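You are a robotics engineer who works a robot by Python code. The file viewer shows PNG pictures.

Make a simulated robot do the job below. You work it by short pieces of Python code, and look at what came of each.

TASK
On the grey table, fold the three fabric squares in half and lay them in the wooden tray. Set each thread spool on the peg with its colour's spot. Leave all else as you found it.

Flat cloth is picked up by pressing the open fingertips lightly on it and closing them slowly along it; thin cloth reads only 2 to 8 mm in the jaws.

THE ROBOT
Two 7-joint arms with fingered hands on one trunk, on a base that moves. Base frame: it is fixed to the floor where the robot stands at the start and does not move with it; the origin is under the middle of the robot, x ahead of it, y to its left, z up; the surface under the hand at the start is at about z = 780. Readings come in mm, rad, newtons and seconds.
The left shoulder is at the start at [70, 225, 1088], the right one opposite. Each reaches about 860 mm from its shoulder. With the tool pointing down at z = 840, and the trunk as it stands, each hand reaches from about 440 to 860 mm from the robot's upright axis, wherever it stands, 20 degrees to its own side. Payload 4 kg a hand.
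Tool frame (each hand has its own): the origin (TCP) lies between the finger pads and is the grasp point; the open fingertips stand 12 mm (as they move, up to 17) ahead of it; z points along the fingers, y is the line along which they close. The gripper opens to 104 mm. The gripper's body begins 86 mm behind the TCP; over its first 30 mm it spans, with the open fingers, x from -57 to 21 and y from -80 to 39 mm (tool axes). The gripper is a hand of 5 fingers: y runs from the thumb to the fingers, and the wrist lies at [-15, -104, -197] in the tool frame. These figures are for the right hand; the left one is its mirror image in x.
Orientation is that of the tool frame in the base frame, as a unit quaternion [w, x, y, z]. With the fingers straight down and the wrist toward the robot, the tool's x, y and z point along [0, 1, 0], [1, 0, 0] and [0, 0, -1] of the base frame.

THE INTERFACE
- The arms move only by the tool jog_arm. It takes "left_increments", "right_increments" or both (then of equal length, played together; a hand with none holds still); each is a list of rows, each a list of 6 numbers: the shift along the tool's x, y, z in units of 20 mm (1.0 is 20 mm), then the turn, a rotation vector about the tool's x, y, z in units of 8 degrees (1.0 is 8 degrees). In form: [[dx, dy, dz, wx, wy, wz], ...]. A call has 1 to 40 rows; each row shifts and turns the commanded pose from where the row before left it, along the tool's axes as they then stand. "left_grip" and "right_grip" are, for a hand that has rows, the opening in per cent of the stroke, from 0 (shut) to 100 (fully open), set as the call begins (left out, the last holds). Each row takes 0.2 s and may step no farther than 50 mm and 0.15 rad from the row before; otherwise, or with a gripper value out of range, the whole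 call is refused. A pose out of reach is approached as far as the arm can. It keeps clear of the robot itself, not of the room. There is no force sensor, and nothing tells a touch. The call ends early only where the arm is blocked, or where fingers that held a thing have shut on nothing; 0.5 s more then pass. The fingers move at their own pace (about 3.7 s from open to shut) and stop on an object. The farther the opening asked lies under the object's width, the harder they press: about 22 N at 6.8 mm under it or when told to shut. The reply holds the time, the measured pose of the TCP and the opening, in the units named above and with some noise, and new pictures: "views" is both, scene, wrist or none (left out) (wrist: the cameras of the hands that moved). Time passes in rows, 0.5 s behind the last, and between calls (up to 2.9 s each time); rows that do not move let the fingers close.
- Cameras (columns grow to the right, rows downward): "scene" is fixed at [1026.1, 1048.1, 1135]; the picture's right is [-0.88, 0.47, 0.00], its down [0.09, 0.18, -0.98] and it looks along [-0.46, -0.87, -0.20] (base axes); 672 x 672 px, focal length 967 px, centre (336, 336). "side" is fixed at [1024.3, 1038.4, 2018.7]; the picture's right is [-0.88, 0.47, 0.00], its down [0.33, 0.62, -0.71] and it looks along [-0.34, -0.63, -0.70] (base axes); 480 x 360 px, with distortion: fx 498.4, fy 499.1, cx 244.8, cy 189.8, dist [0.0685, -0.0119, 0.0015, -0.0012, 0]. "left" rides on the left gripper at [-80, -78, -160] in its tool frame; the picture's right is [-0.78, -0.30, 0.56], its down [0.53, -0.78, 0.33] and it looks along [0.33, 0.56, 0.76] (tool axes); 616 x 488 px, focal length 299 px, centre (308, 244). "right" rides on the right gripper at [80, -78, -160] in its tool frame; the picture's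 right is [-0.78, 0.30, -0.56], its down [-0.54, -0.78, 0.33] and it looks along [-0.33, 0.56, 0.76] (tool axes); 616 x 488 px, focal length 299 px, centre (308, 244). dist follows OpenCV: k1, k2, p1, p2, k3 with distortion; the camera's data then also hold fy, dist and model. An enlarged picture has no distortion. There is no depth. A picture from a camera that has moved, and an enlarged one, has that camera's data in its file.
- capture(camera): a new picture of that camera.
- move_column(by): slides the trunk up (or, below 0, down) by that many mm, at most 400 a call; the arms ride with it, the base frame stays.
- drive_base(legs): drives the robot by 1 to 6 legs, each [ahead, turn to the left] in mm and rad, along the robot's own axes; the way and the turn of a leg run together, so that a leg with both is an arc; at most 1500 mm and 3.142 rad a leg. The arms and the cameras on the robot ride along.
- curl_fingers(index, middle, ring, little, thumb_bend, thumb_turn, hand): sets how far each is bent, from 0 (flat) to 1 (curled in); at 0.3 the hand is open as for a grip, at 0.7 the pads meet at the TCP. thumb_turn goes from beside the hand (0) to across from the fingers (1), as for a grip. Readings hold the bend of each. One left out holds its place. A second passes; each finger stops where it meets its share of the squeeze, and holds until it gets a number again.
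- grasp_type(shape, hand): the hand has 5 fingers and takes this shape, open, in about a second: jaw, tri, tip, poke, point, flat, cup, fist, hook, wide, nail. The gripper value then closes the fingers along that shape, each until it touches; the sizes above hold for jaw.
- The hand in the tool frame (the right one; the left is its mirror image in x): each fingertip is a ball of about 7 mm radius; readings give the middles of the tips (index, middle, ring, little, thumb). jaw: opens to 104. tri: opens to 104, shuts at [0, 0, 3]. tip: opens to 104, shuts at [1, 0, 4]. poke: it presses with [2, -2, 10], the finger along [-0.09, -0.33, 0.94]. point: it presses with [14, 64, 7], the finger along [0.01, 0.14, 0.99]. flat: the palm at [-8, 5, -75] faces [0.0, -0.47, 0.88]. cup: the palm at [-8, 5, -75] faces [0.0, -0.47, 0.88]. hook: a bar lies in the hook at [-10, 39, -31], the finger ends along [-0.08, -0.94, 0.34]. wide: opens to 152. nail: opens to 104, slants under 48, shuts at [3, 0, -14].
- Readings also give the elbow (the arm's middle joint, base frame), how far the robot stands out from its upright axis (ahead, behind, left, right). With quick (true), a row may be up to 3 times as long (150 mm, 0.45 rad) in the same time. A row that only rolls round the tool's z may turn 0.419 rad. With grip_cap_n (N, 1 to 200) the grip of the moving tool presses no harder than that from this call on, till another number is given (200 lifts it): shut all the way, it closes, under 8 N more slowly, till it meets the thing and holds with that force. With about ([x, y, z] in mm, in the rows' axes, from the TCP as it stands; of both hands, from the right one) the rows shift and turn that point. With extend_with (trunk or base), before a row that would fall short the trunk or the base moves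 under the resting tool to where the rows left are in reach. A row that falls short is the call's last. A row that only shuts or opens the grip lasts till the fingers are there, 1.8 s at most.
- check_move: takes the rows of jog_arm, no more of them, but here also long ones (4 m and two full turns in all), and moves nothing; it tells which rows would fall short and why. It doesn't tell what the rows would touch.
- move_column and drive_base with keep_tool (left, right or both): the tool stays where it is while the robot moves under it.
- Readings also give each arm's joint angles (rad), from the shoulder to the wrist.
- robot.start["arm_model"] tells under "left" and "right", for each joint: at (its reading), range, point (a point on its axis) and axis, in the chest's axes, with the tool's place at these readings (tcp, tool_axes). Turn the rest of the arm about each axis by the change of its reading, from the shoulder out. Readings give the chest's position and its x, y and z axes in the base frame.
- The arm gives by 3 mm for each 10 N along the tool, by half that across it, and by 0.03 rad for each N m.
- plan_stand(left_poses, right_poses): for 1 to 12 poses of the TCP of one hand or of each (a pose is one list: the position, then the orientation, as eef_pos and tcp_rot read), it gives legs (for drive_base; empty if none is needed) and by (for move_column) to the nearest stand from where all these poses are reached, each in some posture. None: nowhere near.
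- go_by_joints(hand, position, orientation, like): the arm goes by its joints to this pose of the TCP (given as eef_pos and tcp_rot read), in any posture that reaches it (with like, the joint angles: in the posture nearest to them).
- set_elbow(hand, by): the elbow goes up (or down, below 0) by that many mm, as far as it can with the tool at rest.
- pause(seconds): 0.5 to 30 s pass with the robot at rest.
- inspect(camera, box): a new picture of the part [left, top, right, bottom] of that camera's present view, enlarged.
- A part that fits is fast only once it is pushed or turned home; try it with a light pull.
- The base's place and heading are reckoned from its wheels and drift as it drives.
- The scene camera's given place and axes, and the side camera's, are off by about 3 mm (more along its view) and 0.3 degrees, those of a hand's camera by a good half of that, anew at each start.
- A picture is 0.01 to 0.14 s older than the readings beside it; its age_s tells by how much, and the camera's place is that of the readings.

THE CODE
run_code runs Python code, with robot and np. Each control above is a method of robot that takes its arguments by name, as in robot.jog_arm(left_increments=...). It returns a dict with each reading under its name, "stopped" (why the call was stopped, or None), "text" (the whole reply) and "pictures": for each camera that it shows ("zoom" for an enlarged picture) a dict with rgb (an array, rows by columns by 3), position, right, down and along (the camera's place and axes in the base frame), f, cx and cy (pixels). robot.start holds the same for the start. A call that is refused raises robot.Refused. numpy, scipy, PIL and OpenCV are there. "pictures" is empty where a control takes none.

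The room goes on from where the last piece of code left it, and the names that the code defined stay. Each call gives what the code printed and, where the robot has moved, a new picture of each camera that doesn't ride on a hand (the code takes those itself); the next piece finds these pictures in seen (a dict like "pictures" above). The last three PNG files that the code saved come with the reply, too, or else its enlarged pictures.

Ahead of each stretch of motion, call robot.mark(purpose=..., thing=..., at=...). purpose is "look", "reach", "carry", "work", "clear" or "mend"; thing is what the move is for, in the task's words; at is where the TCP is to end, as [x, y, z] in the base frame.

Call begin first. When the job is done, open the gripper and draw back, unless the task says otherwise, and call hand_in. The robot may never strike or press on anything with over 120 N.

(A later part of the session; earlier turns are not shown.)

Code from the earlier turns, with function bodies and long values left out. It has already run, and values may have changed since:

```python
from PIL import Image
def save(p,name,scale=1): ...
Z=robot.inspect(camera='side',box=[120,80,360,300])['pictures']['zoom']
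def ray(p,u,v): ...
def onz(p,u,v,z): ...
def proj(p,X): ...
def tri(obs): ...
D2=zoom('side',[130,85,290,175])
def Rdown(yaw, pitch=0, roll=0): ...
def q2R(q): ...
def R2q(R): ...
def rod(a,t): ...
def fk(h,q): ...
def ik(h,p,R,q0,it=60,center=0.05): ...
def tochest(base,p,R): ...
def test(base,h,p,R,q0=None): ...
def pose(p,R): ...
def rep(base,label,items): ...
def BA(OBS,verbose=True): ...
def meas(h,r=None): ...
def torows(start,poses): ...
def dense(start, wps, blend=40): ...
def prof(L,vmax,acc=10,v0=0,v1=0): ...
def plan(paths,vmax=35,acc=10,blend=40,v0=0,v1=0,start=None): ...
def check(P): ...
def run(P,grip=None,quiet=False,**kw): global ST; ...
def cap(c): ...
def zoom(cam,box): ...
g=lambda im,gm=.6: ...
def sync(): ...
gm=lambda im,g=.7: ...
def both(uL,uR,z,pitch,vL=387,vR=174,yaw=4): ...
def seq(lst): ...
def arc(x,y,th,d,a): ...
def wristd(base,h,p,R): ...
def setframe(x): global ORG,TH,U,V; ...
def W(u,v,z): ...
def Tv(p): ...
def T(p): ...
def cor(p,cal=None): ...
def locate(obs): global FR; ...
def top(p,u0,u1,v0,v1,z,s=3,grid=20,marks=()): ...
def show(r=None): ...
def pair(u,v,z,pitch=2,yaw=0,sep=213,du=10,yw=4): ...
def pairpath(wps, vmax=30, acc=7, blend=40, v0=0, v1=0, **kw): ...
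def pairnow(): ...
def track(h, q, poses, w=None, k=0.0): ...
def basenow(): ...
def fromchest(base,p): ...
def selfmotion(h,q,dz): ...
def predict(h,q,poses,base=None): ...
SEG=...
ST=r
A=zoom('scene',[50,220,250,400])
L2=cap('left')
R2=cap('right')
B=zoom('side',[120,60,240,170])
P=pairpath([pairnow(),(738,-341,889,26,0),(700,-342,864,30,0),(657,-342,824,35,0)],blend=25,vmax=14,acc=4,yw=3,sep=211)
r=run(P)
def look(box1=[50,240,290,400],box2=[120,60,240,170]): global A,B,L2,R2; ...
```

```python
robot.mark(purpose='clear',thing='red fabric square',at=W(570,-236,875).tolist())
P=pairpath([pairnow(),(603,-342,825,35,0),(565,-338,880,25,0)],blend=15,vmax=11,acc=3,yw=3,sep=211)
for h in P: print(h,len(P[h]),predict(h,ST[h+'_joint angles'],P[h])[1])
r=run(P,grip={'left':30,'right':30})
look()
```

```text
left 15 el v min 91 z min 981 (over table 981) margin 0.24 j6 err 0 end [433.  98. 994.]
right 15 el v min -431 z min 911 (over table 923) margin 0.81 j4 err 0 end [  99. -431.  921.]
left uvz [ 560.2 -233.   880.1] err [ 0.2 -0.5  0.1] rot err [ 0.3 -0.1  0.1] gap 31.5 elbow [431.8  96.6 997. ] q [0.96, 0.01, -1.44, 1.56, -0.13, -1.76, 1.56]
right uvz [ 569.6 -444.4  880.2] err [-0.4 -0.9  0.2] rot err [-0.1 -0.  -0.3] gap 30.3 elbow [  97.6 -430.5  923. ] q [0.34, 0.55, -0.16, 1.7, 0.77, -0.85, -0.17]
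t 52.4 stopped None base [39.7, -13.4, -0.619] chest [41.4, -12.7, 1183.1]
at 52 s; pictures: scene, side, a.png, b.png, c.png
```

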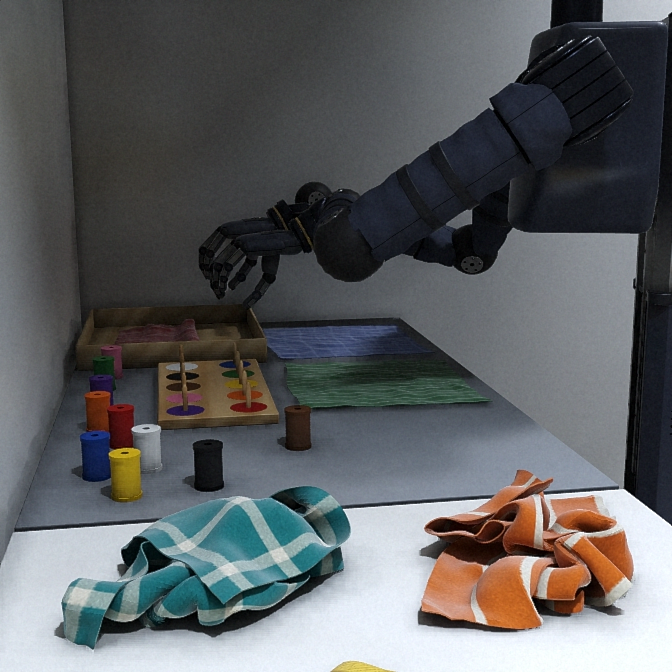

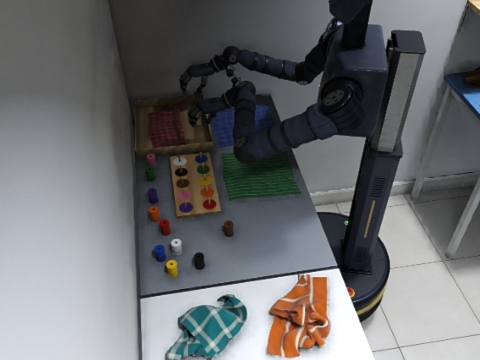

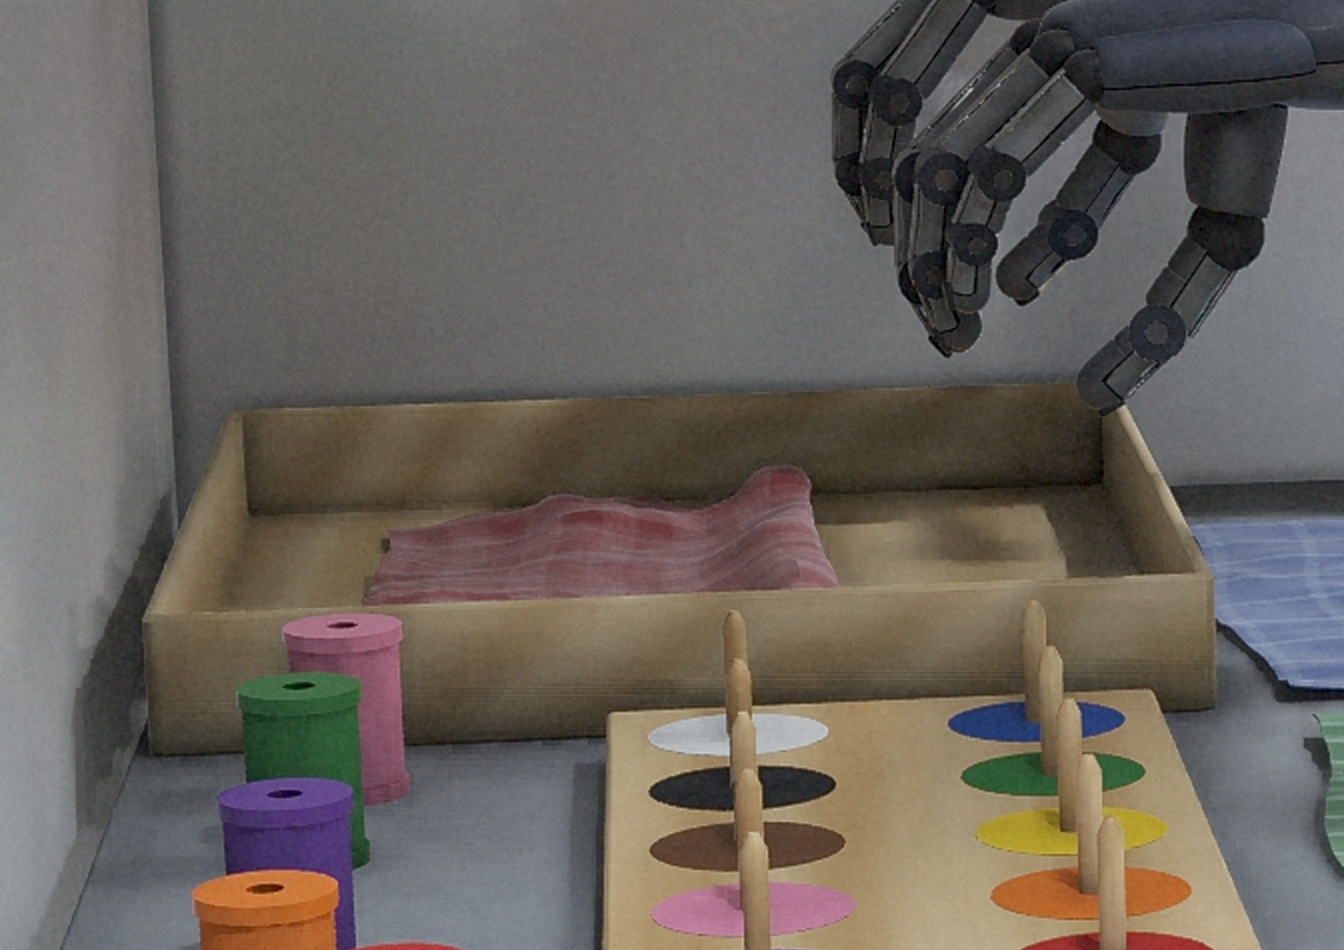

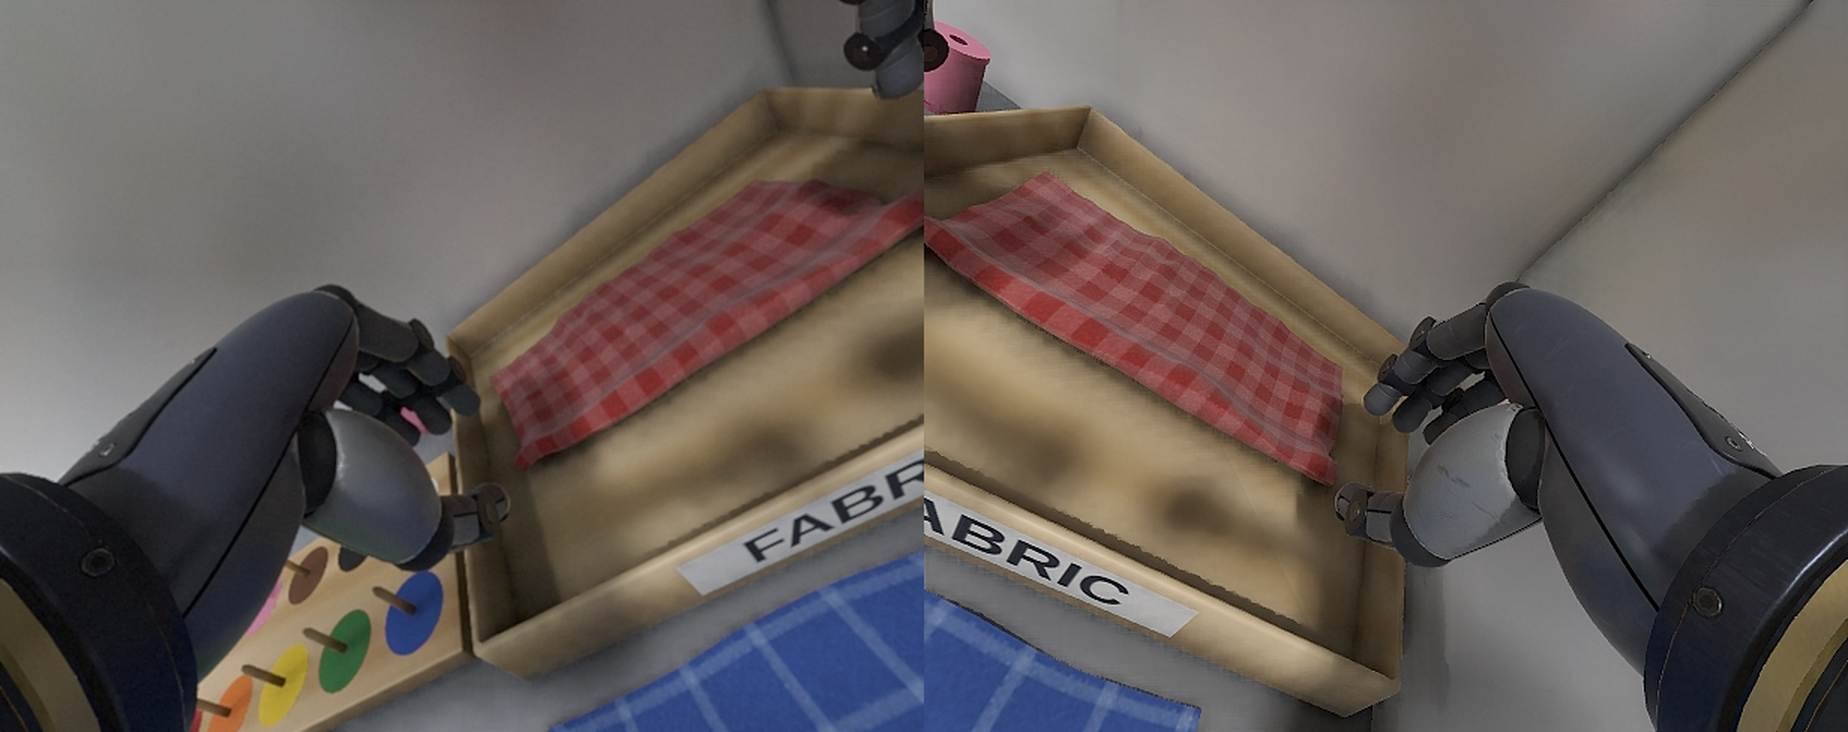

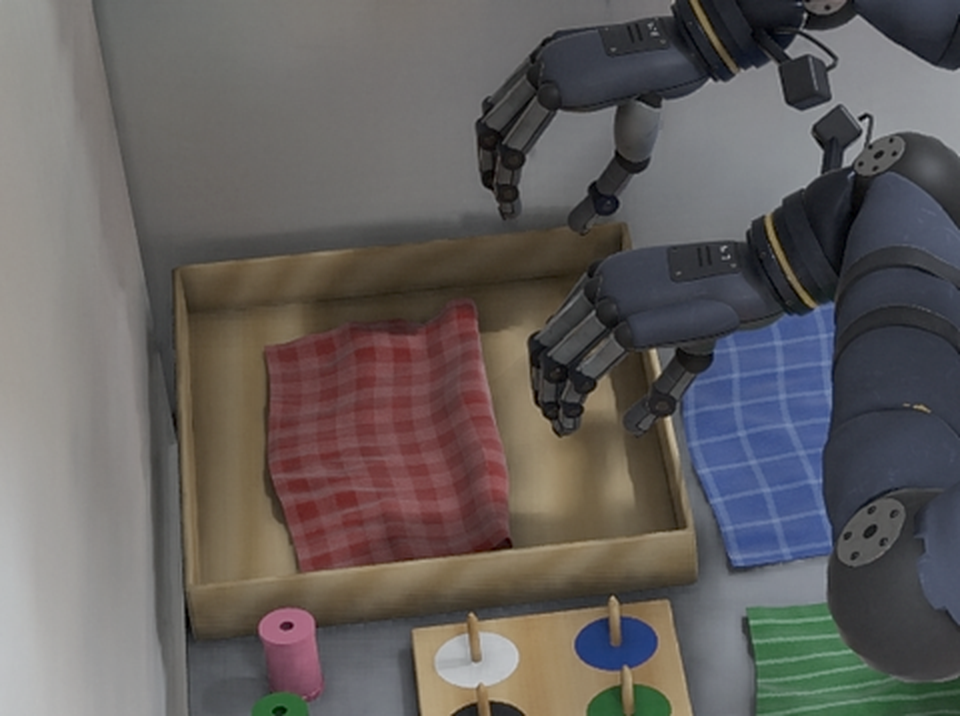

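```python
Image.fromarray(gm(np.hstack([top(L2,500,820,-520,-170,795,1.8),top(R2,500,820,-520,-170,795,1.8),top(B,500,820,-520,-170,795,1.8)]))).save('a.png')
Image.fromarray(gm(np.hstack([top(Z,215,520,-460,-165,786,2.4),top(D2,215,520,-460,-165,786,2.4)]))).save('b.png')
A=zoom('scene',[105,300,215,360]);Image.fromarray(gm(A['rgb'],.55)).resize((1344,1344),Image.LANCZOS).crop((0,300,1344,1000)).save('c.png')
P=pairpath([pairnow(),(400,-312,880,5,0),(366,-312,845,1.5,0)],blend=40,yw=3,sep=211,du=0)
for h in P: print(h,len(P[h]),predict(h,ST[h+'_joint angles'],P[h])[1])
P=pairpath([pairnow(),(400,-312,880,5,0),(366,-312,845,1.5,0),(366,-312,791,1.5,0),(410,-312,791,2,0),(420,-312,945,2,0)],blend=10,yw=3,sep=211,du=0)
print(check(P))
```

```text
left 12 el v min 83 z min 937 (over table 937) margin -0.12 j6 err 0 end [371.  84. 937.]
right 12 el v min -465 z min 922 (over table 0) margin 0.32 j4 err 0 end [ -40. -460.  954.]
every row is in reach
left fingertips at the last pose, as now bent (base frame): [[356.0, -341.0, 942.0], [362.0, -325.0, 942.0], [368.0, -309.0, 947.0], [374.0, -296.0, 959.0], [314.0, -319.0, 942.0]]
right fingertips at the last pose, as now bent (base frame): [[295.0, -527.0, 942.0], [290.0, -543.0, 942.0], [286.0, -559.0, 946.0], [284.0, -575.0, 958.0], [248.0, -521.0, 941.0]]
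at 52 s; pictures: scene, side, a.png, b.png, c.png
```

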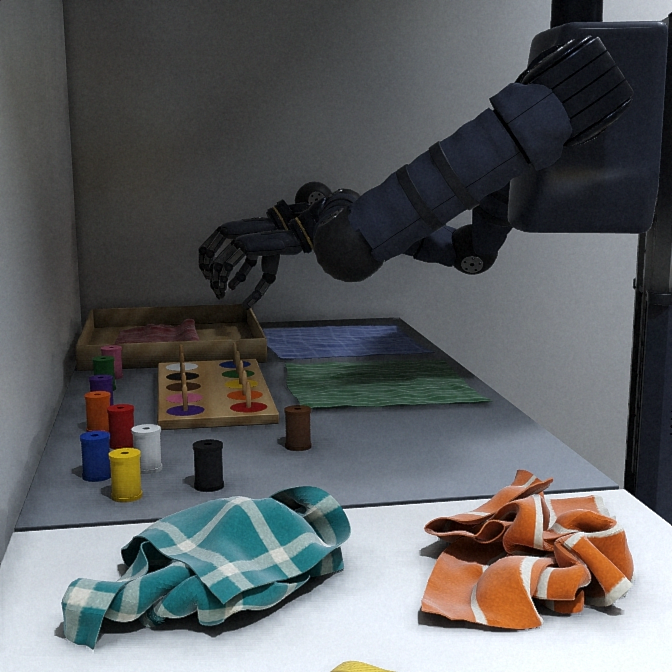

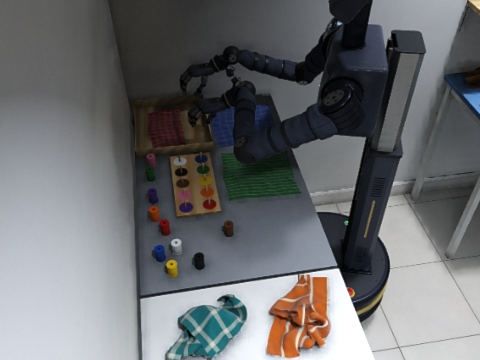

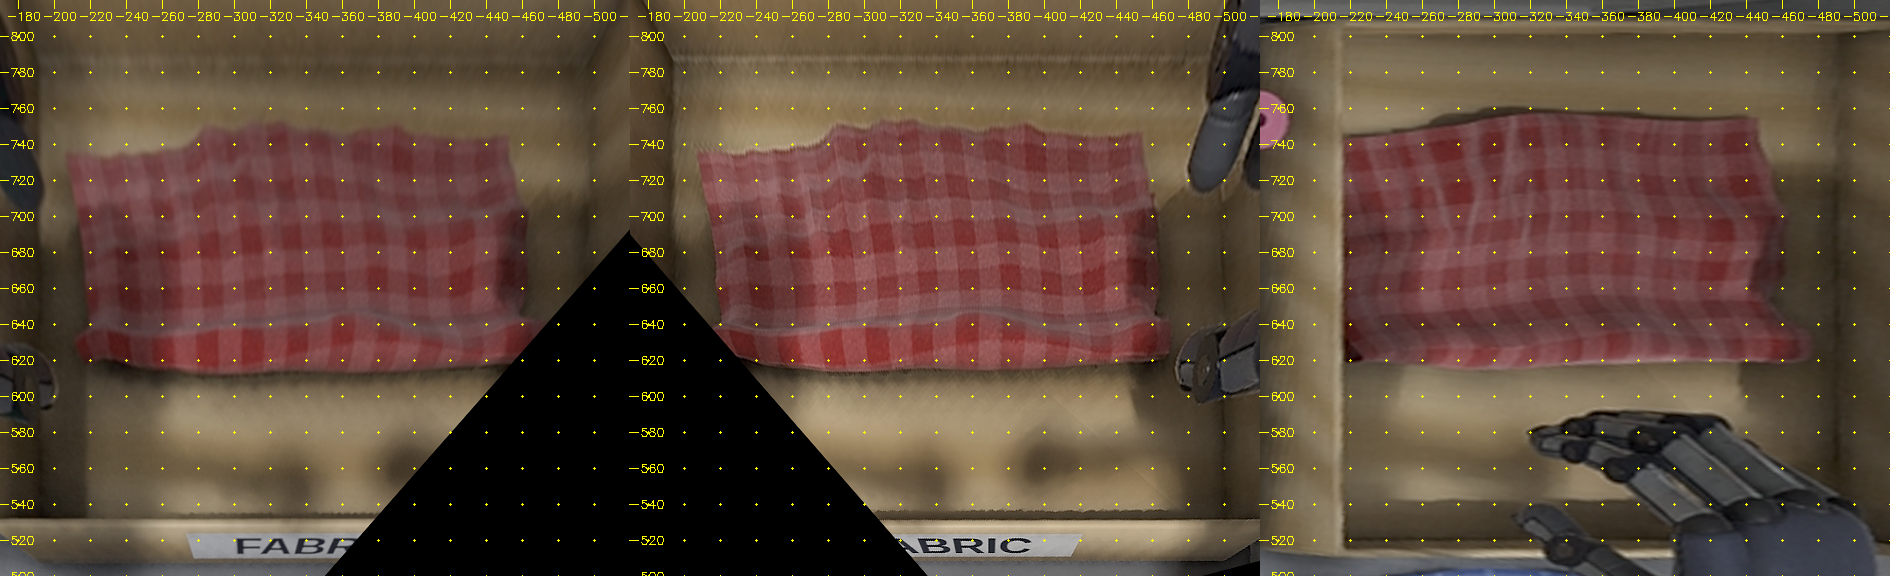

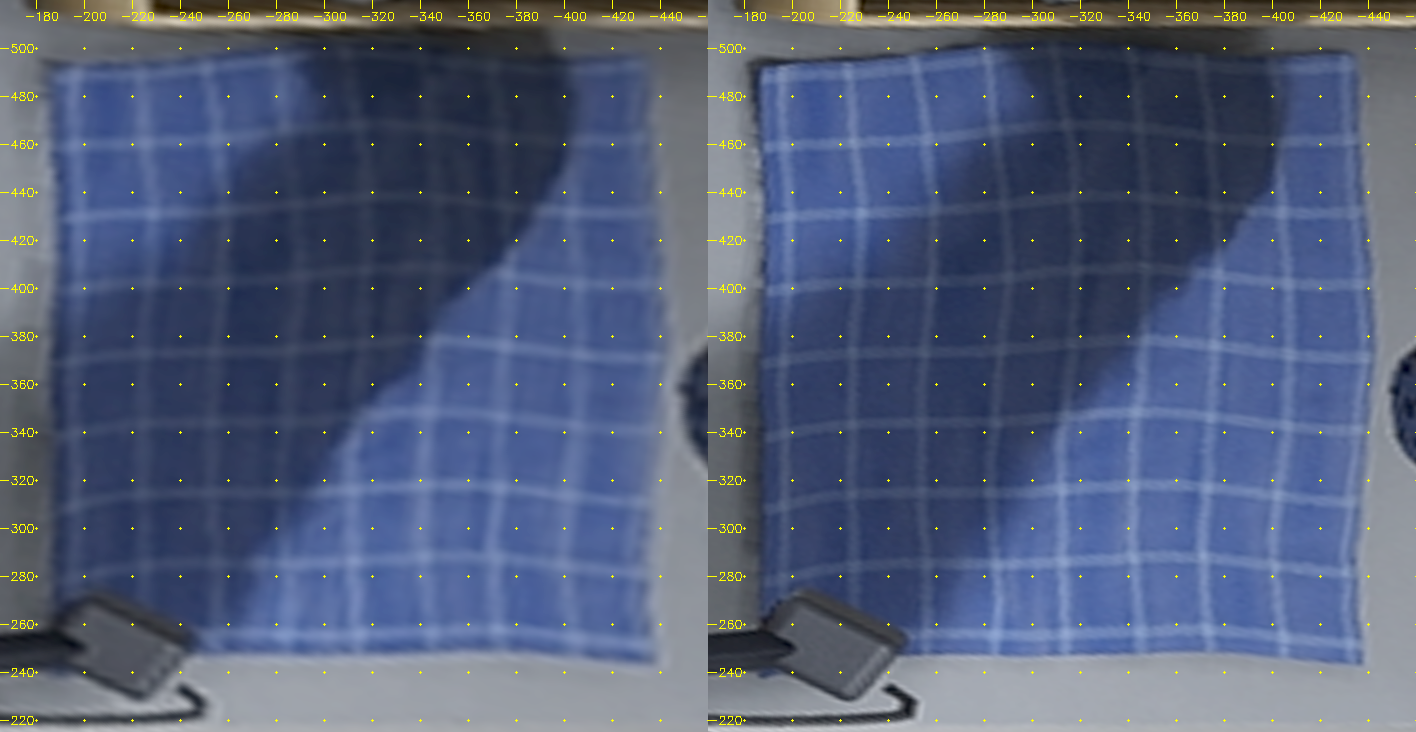

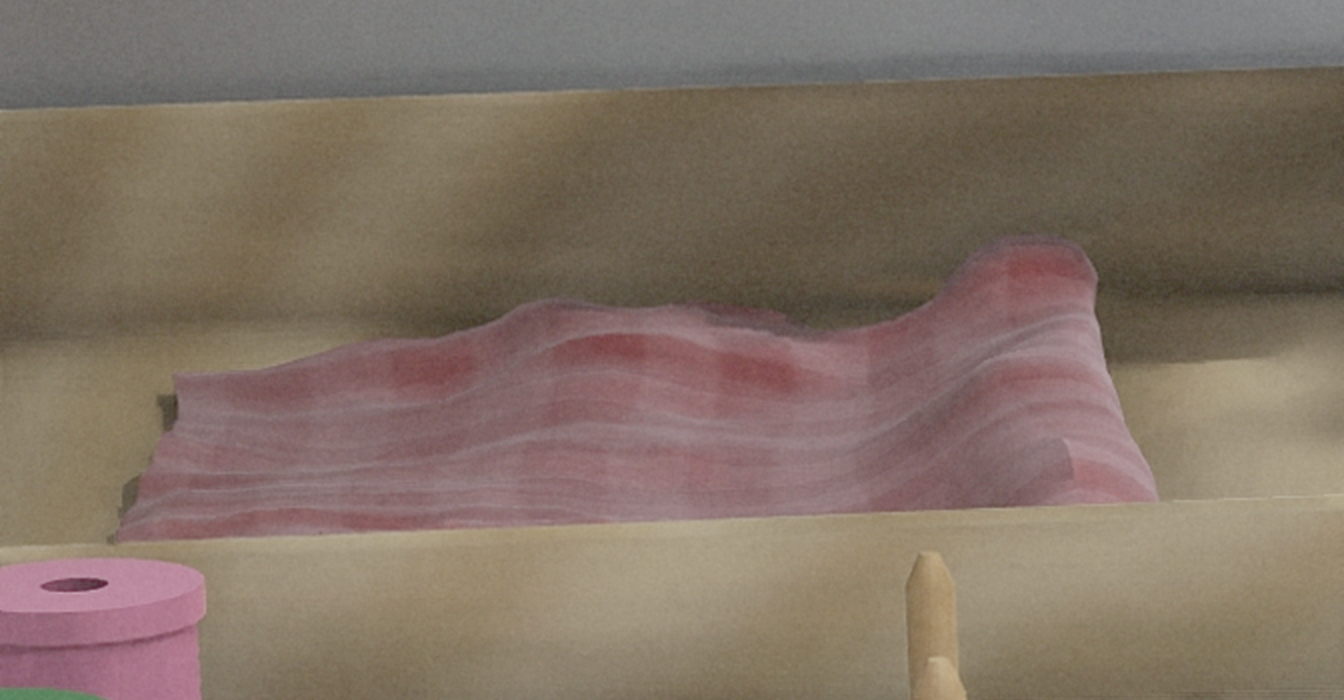

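```python
kw=dict(yw=3,sep=212,du=0)
for name,first in [('plain',[(400,-314,880,5,0)]),('low',[(470,-320,868,22,0),(390,-314,840,10,0)]),('pitch first',[(520,-325,880,2,0),(400,-314,870,2,0)])]:
  for dz in (0,-20):
    q=selfmotion('right',ST['right_joint angles'],dz);print(name,dz)
    for n,w in {'hover':[pairnow()]+first+[(367,-314,830,1.5,0)],'grip':[(367,-314,830,1.5,0),(367,-314,791,1.5,0),(410,-314,791,2,0)],'carry':[(410,-314,791,2,0),(412,-314,890,8,0),(450,-320,940,15,0),(640,-340,940,22,0),(715,-341,910,25,0)],'lay':[(715,-341,910,25,0),(625,-342,828,35,0),(585,-342,830,35,0),(565,-338,885,25,0)]}.items():
        qs,s=predict('right',q,pairpath(w,**kw)['right']);q=qs[-1];print('   ',n,s)
```

```text
plain 0
    hover el v min -465 z min 922 (over table 0) margin 0.34 j4 err 0 end [ -43. -456.  951.]
    grip el v min -455 z min 929 (over table 0) margin 0.35 j4 err 0 end [  -6. -442.  929.]
    carry el v min -469 z min 929 (over table 955) margin 0.35 j4 err 0 end [ 240. -409.  981.]
    lay el v min -434 z min 911 (over table 931) margin 0.75 j2 err 0 end [  95. -434.  923.]
plain -20
    hover el v min -423 z min 902 (over table 0) margin 0.34 j4 err 0 end [ -30. -411.  912.]
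    grip el v min -410 z min 899 (over table 0) margin 0.35 j4 err 0 end [   4. -401.  899.]
    carry el v min -431 z min 899 (over table 931) margin 0.35 j4 err 0 end [ 247. -389.  972.]
    lay el v min -405 z min 895 (over table 918) margin 0.67 j2 err 0 end [ 106. -405.  906.]
low 0
    hover el v min -457 z min 919 (over table 0) margin 0.35 j4 err 0 end [ -43. -457.  952.]
    grip el v min -456 z min 930 (over table 0) margin 0.35 j4 err 0 end [  -6. -443.  930.]
    carry el v min -471 z min 930 (over table 956) margin 0.35 j4 err 0 end [ 240. -410.  982.]
    lay el v min -435 z min 912 (over table 931) margin 0.75 j2 err 0 end [  94. -435.  924.]
low -20
    hover el v min -414 z min 894 (over table 0) margin 0.35 j4 err 0 end [ -31. -414.  914.]
    grip el v min -413 z min 900 (over table 0) margin 0.35 j4 err 0 end [   3. -403.  900.]
    carry el v min -433 z min 901 (over table 932) margin 0.35 j4 err 0 end [ 247. -391.  973.]
    lay el v min -407 z min 896 (over table 919) margin 0.68 j2 err 0 end [ 105. -407.  907.]
pitch first 0
    hover el v min -468 z min 923 (over table 0) margin 0.35 j4 err 0 end [ -43. -455.  951.]
    grip el v min -455 z min 928 (over table 0) margin 0.35 j4 err 0 end [  -6. -442.  928.]
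    carry el v min -469 z min 929 (over table 955) margin 0.35 j4 err 0 end [ 240. -409.  981.]
    lay el v min -434 z min 911 (over table 931) margin 0.75 j2 err 0 end [  95. -434.  923.]
pitch first -20
    hover el v min -429 z min 903 (over table 0) margin 0.35 j4 err 0 end [ -29. -409.  910.]
    grip el v min -408 z min 897 (over table 0) margin 0.35 j4 err 0 end [   5. -398.  897.]
    carry el v min -429 z min 897 (over table 930) margin 0.35 j4 err 0 end [ 248. -388.  972.]
    lay el v min -403 z min 894 (over table 918) margin 0.67 j2 err 0 end [ 107. -403.  905.]
at 52 s; pictures: none, as the robot has not moved
```

```python
robot.mark(purpose='reach',thing='blue fabric square',at=W(366,-208,791).tolist())
r=robot.set_elbow(hand='right',by=-22);ST=r
P=pairpath([pairnow(),(420,-316,875,8,0),(367,-314,835,1.5,0)],blend=40,yw=3,sep=212,du=4,vmax=25,acc=6)
print(predict('right',ST['right_joint angles'],P['right'])[1])
r=run(P,grip={'left':80,'right':80})
print(r['left_fingertips'],r['right_fingertips'])
L2=cap('left');R2=cap('right');Image.fromarray(np.hstack([gm(L2['rgb']),gm(R2['rgb'])])).resize((1848,732),Image.LANCZOS).save('b.png')
Image.fromarray(gm(np.hstack([top(L2,215,520,-460,-165,786,2.8),top(R2,215,520,-460,-165,786,2.8)]))).save('a.png')
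```

```text
el v min -416 z min 900 (over table 0) margin 0.35 j4 err 0 end [ -25. -411.  910.]
left uvz [ 365.  -209.5  835.4] err [ 0.  -1.5  0.4] rot err [ 0.3 -0.   0.3] gap 84.2 elbow [ 429.7   67.6 1012. ] q [1.03, -0.08, -1.67, 1.83, 0.44, -2.01, 2.0]
right uvz [ 368.3 -420.9  835.6] err [-0.7 -0.9  0.6] rot err [-0.2 -0.3  0.1] gap 85.3 elbow [ -27.1 -411.9  912. ] q [-0.12, 0.6, 0.14, 2.16, 0.76, -1.34, -0.1]
t 56.2 stopped None base [39.7, -13.4, -0.619] chest [41.2, -12.7, 1182.8]
[[-6.0, 49.0, 3.7], [11.1, 48.7, 4.4], [27.7, 49.7, 0.6], [42.4, 50.3, -15.1], [0.0, -49.8, 2.9]] [[5.2, 49.3, 3.6], [-11.8, 47.9, 4.6], [-28.1, 49.4, 0.4], [-43.0, 47.1, -13.2], [-0.9, -50.2, 3.0]]
at 56 s; pictures: scene, side, b.png, a.png
```

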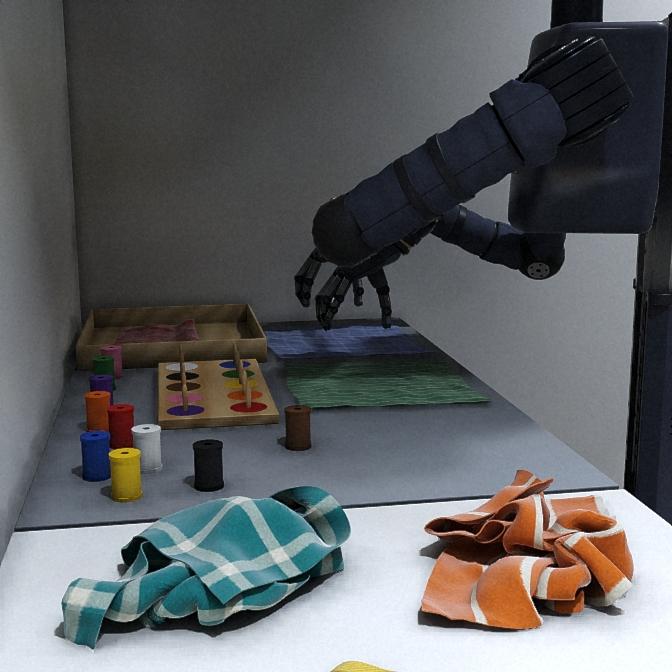

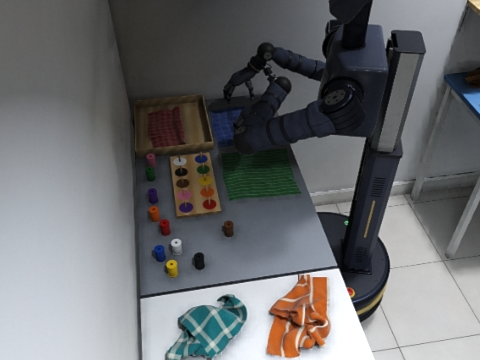

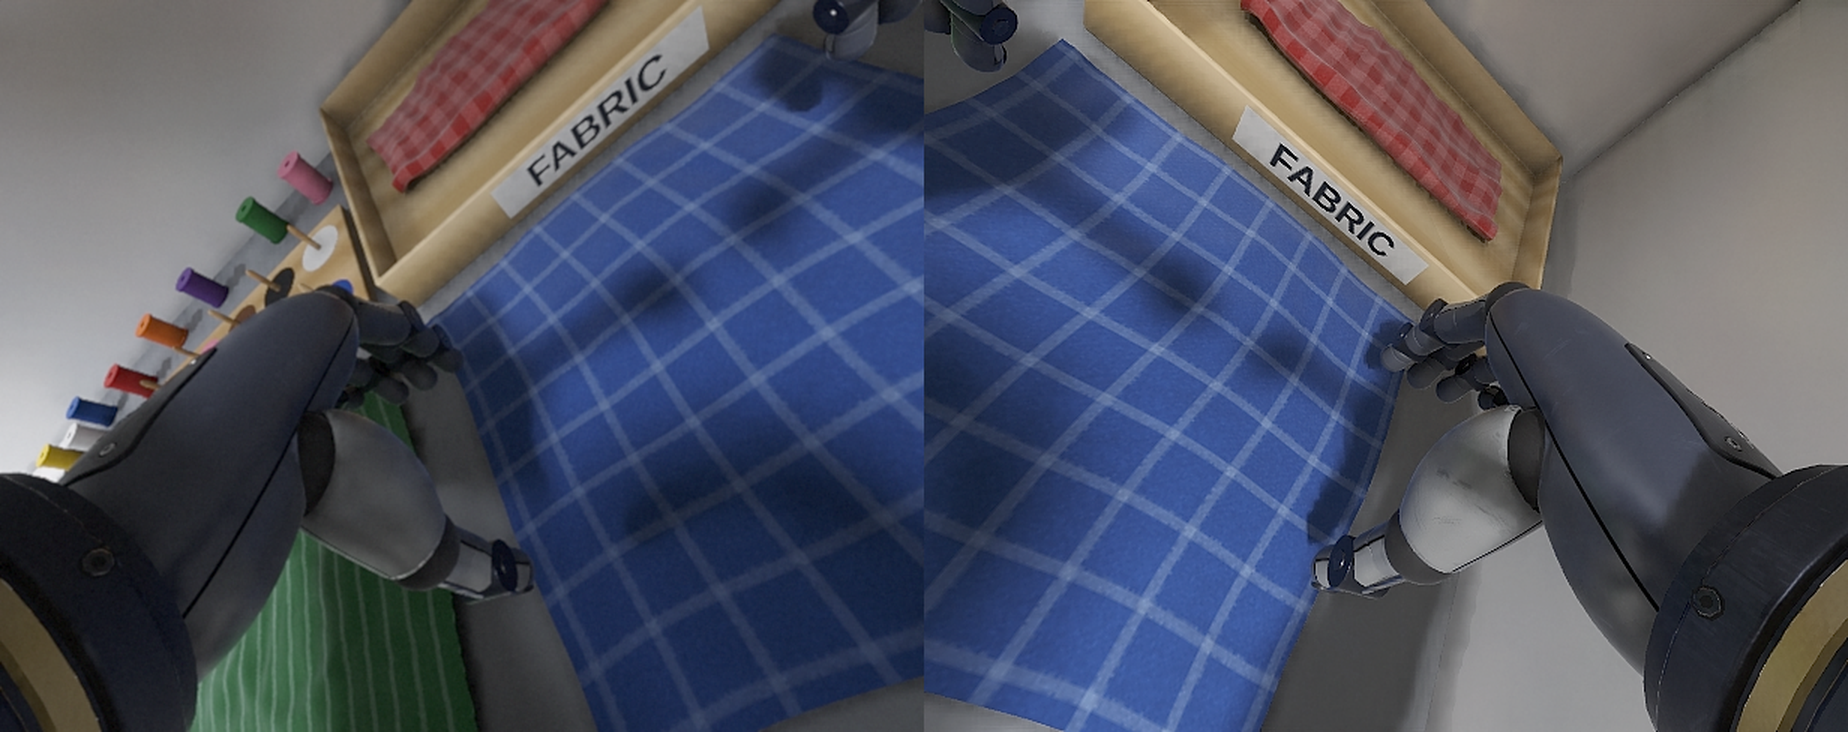

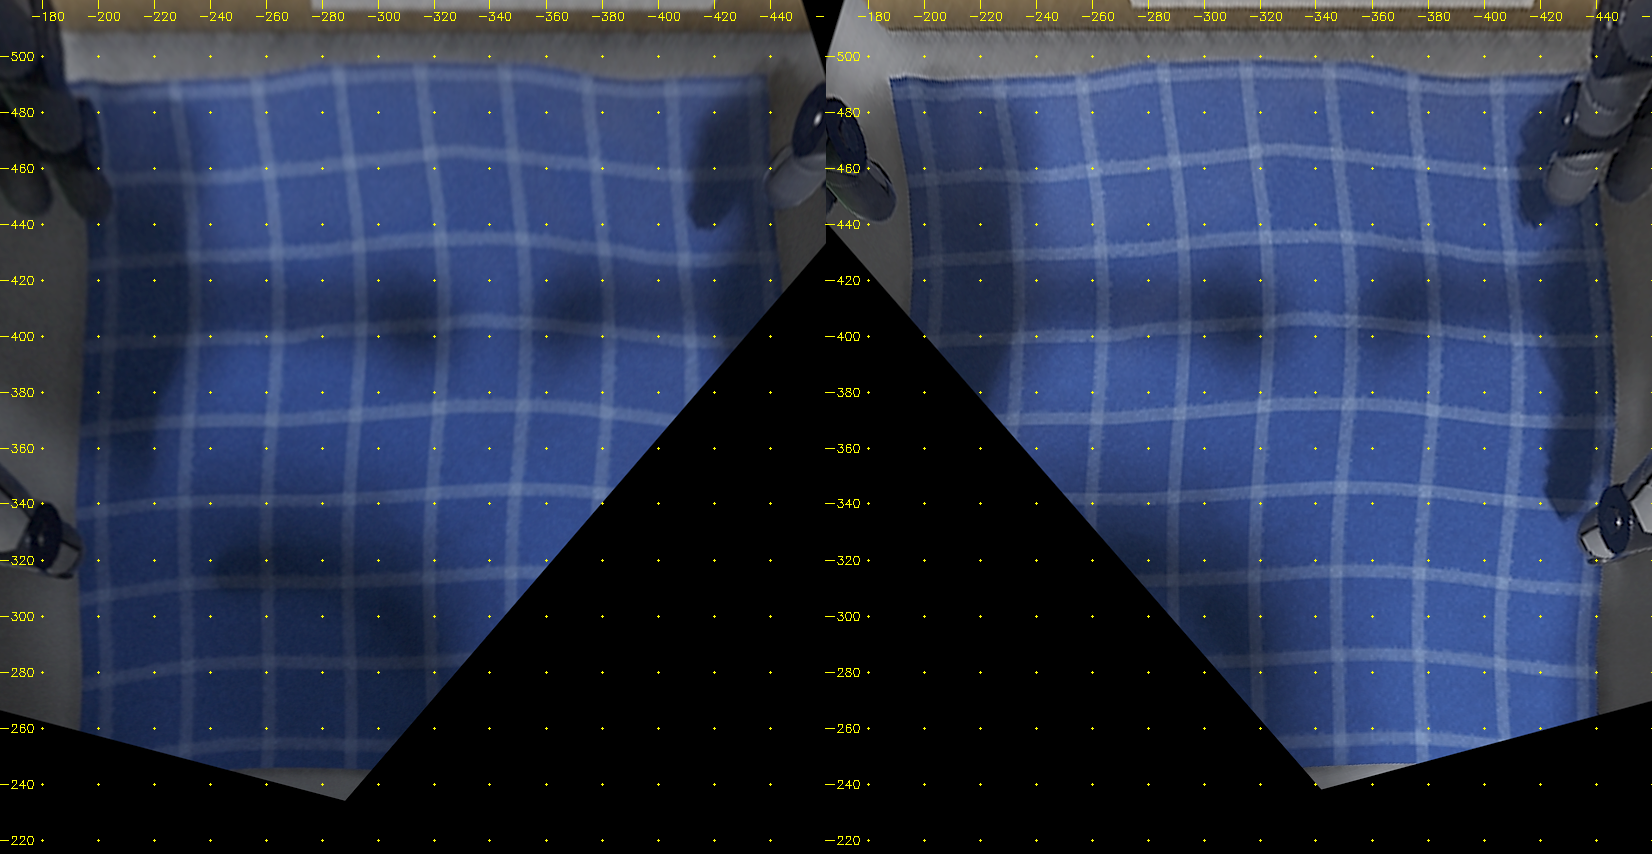

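```python
def two(uL,vL,uR,vR,z,pitch,yw=3,yaw=0,dzl=0,dzr=0): return {'left':(W(uL,vL,z+dzl),Rdown(yaw-yw,pitch)),'right':(W(uR,vR,z+dzr),Rdown(yaw+yw,pitch))}
tg=two(368,-212,370,-425,791,1.5)
P=plan({h:[tg[h]] for h in tg},vmax=14,acc=4)
r=run(P)
print(r['left_fingertips'],r['right_fingertips'])
A=zoom('scene',[255,280,445,380]);Image.fromarray(gm(A['rgb'],.55)).resize((1344,1344),Image.LANCZOS).crop((0,300,1344,1050)).save('c.png')
```

```text
left uvz [ 367.8 -213.2  792.3] err [-0.2 -1.2  1.3] rot err [0.3 0.1 0.4] gap 84.0 elbow [407.   79.2 976. ] q [0.89, -0.06, -1.66, 1.74, 0.27, -1.94, 1.92]
right uvz [ 369.6 -425.   792.4] err [-0.4  0.   1.4] rot err [-0.1 -0.1 -0.1] gap 85.2 elbow [ -34.6 -395.4  905. ] q [-0.16, 0.56, 0.12, 2.07, 0.72, -1.23, -0.19]
t 58.1 stopped None base [39.7, -13.4, -0.619] chest [41.2, -12.2, 1183.9]
[[-6.0, 49.0, 3.7], [11.1, 48.7, 4.4], [27.7, 49.7, 0.6], [42.4, 50.3, -15.1], [0.0, -49.8, 2.9]] [[5.2, 49.3, 3.6], [-11.8, 47.9, 4.6], [-28.1, 49.4, 0.4], [-43.0, 47.1, -13.2], [-0.9, -50.2, 3.0]]
at 58 s; pictures: scene, side, c.png
```

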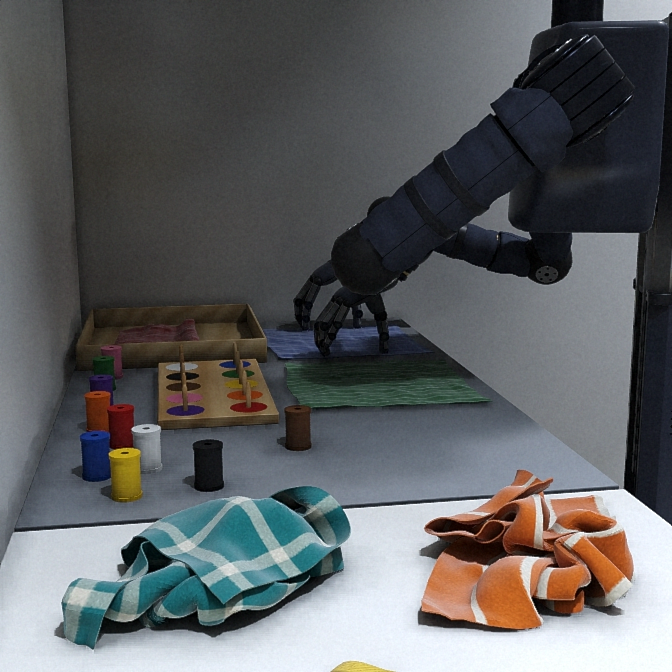

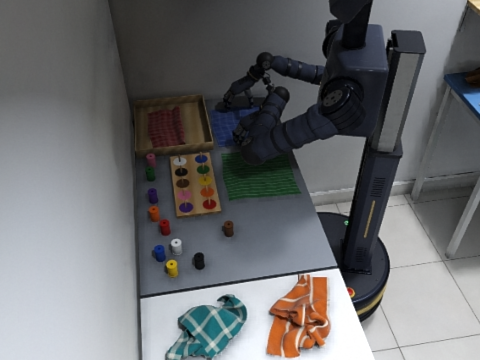

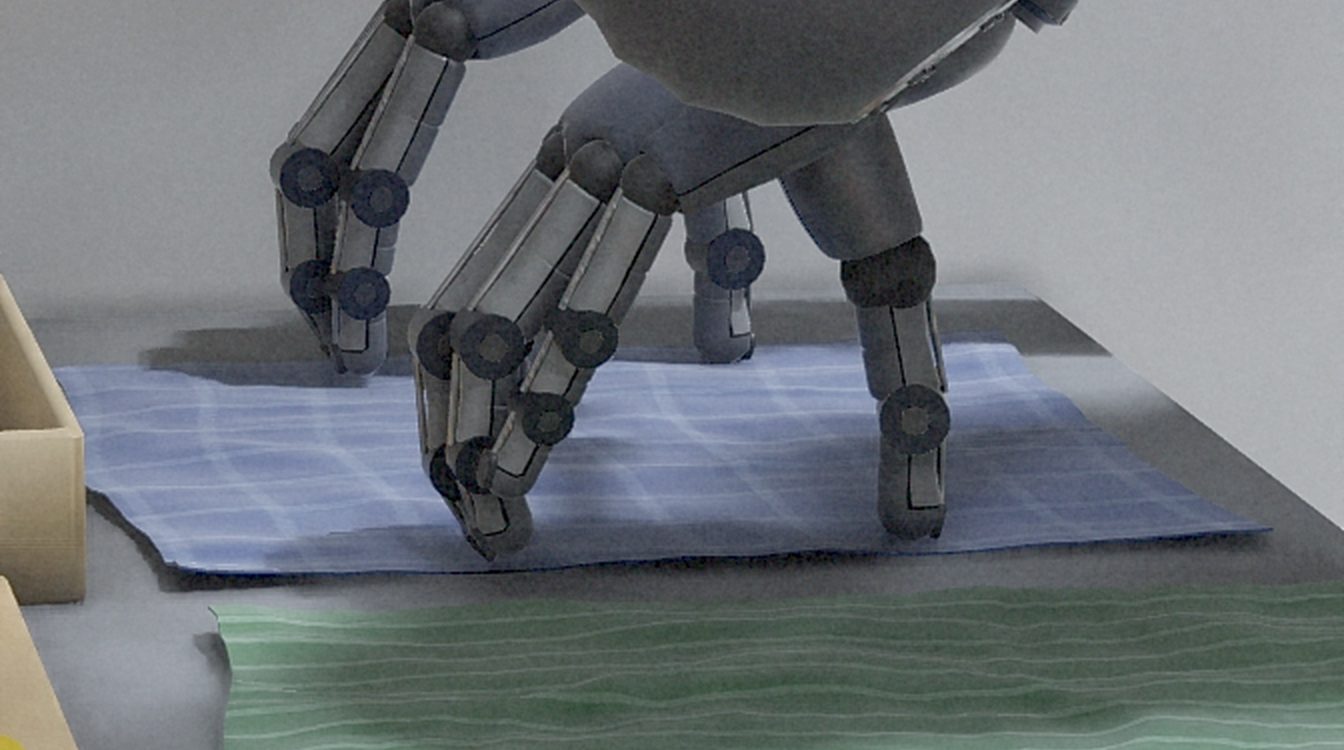

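```python
robot.mark(purpose='work',thing='blue fabric square',at=W(410,-212,791).tolist())
r=run(seq([two(368+d,-212,370+d,-425,791.2,1.5+min(d/15,1)*.5) for d in np.linspace(0,24,10)[1:]]),grip={'left':35,'right':35})
def tipsuv():
    for h in ('left','right'):
        p,R=meas(h);t=T(p+np.array(ST[h+'_fingertips'])@R.T);print(h,'index',t[0],'middle',t[1],'thumb',t[4])
tipsuv()
def clothlook(v0,v1,box):
    global L2,R2,A
    L2=cap('left');R2=cap('right')
    Image.fromarray(gm(np.hstack([top(L2,230,520,v0,v1,785,2.8),top(R2,230,520,v0,v1,785,2.8)]))).save('a.png')
    A=zoom('scene',box);Image.fromarray(gm(A['rgb'],.55)).resize((1344,1344),Image.LANCZOS).crop((0,300,1344,1050)).save('c.png')
clothlook(-465,-170,[255,280,445,380])
```

```text
STOPPED time: 60.8
left_eef_pos: [308.2, -324.0, 793.1]
left_tcp_rot: [0.011, 0.822, 0.569, 0.01]
left_finger_gap: 38.1
left_shape: jaw
left_bend: [0.56, 0.56, 0.56, 0.56, 0.55, 1.0]
left_fingertips: [[-6.3, 25.1, 4.2], [11.4, 25.4, 3.9], [28.1, 25.1, 0.8], [42.8, 28.5, -11.8], [0.6, -28.0, 2.7]]
left_joint angles: [0.913, -0.033, -1.637, 1.719, 0.278, -1.892, 1.887]
left_elbow: [422.0, -45.0, 981.0]
right_eef_pos: [243.3, -524.1, 793.6]
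right_tcp_rot: [0.01, 0.792, 0.61, 0.011]
right_finger_gap: 34.7
right_shape: jaw
right_bend: [0.56, 0.56, 0.56, 0.56, 0.58, 1.0]
right_fingertips: [[5.8, 24.8, 4.7], [-11.0, 24.5, 3.4], [-26.8, 25.9, 0.6], [-43.3, 27.1, -12.1], [0.9, -25.1, 2.5]]
right_joint angles: [-0.079, 0.545, 0.068, 2.016, 0.705, -1.241, -0.175]
right_elbow: [-133.0, -376.0, 901.0]
left joints allow a turn about the tool's z of: [1.745, -1.047]
right joints allow a turn about the tool's z of: [1.745, -3.491]
trunk travel left (down, up): [-679.0, 261.0]
robot x, y, heading: [39.7, -13.4, -0.619]
stands out: [520.0, 270.0, 310.0, 470.0]
chest position: [41.1, -12.4, 1183.6]
chest axes: [[0.8159, -0.5782, 0.0002], [0.5782, 0.8159, 0.0001], [-0.0002, 0.0001, 1.0]]
stopped in row 9 (left hand): the held thing left the tool; the commanded pose is now the measured one
left uvz [ 392.4 -213.5  793.1] err [ 0.4 -1.5  1.9] rot err [0.3 0.2 0.3] gap 38.1 elbow [415.  87. 981.] q [0.91, -0.03, -1.64, 1.72, 0.28, -1.89, 1.89]
right uvz [ 392.1 -423.8  793.6] err [-1.9  1.2  2.4] rot err [0.4 0.2 0.1] gap 34.7 elbow [ -11.5 -398.4  901. ] q [-0.08, 0.55, 0.07, 2.02, 0.7, -1.24, -0.18]
t 60.8 stopped stopped in row 9 (left hand): the held thing left the tool; the commanded pose is now the measured one base [39.7, -13.4, -0.619] chest [41.1, -12.4, 1183.6]
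left index [ 417.3 -220.9  789.6] middle [ 418.4 -203.3  790. ] thumb [ 364.5 -211.5  789.6]
right index [ 416.6 -416.7  789.7] middle [ 417.2 -433.5  790.9] thumb [ 367.  -424.3  790.4]
at 61 s; pictures: scene, side, a.png, c.png
```

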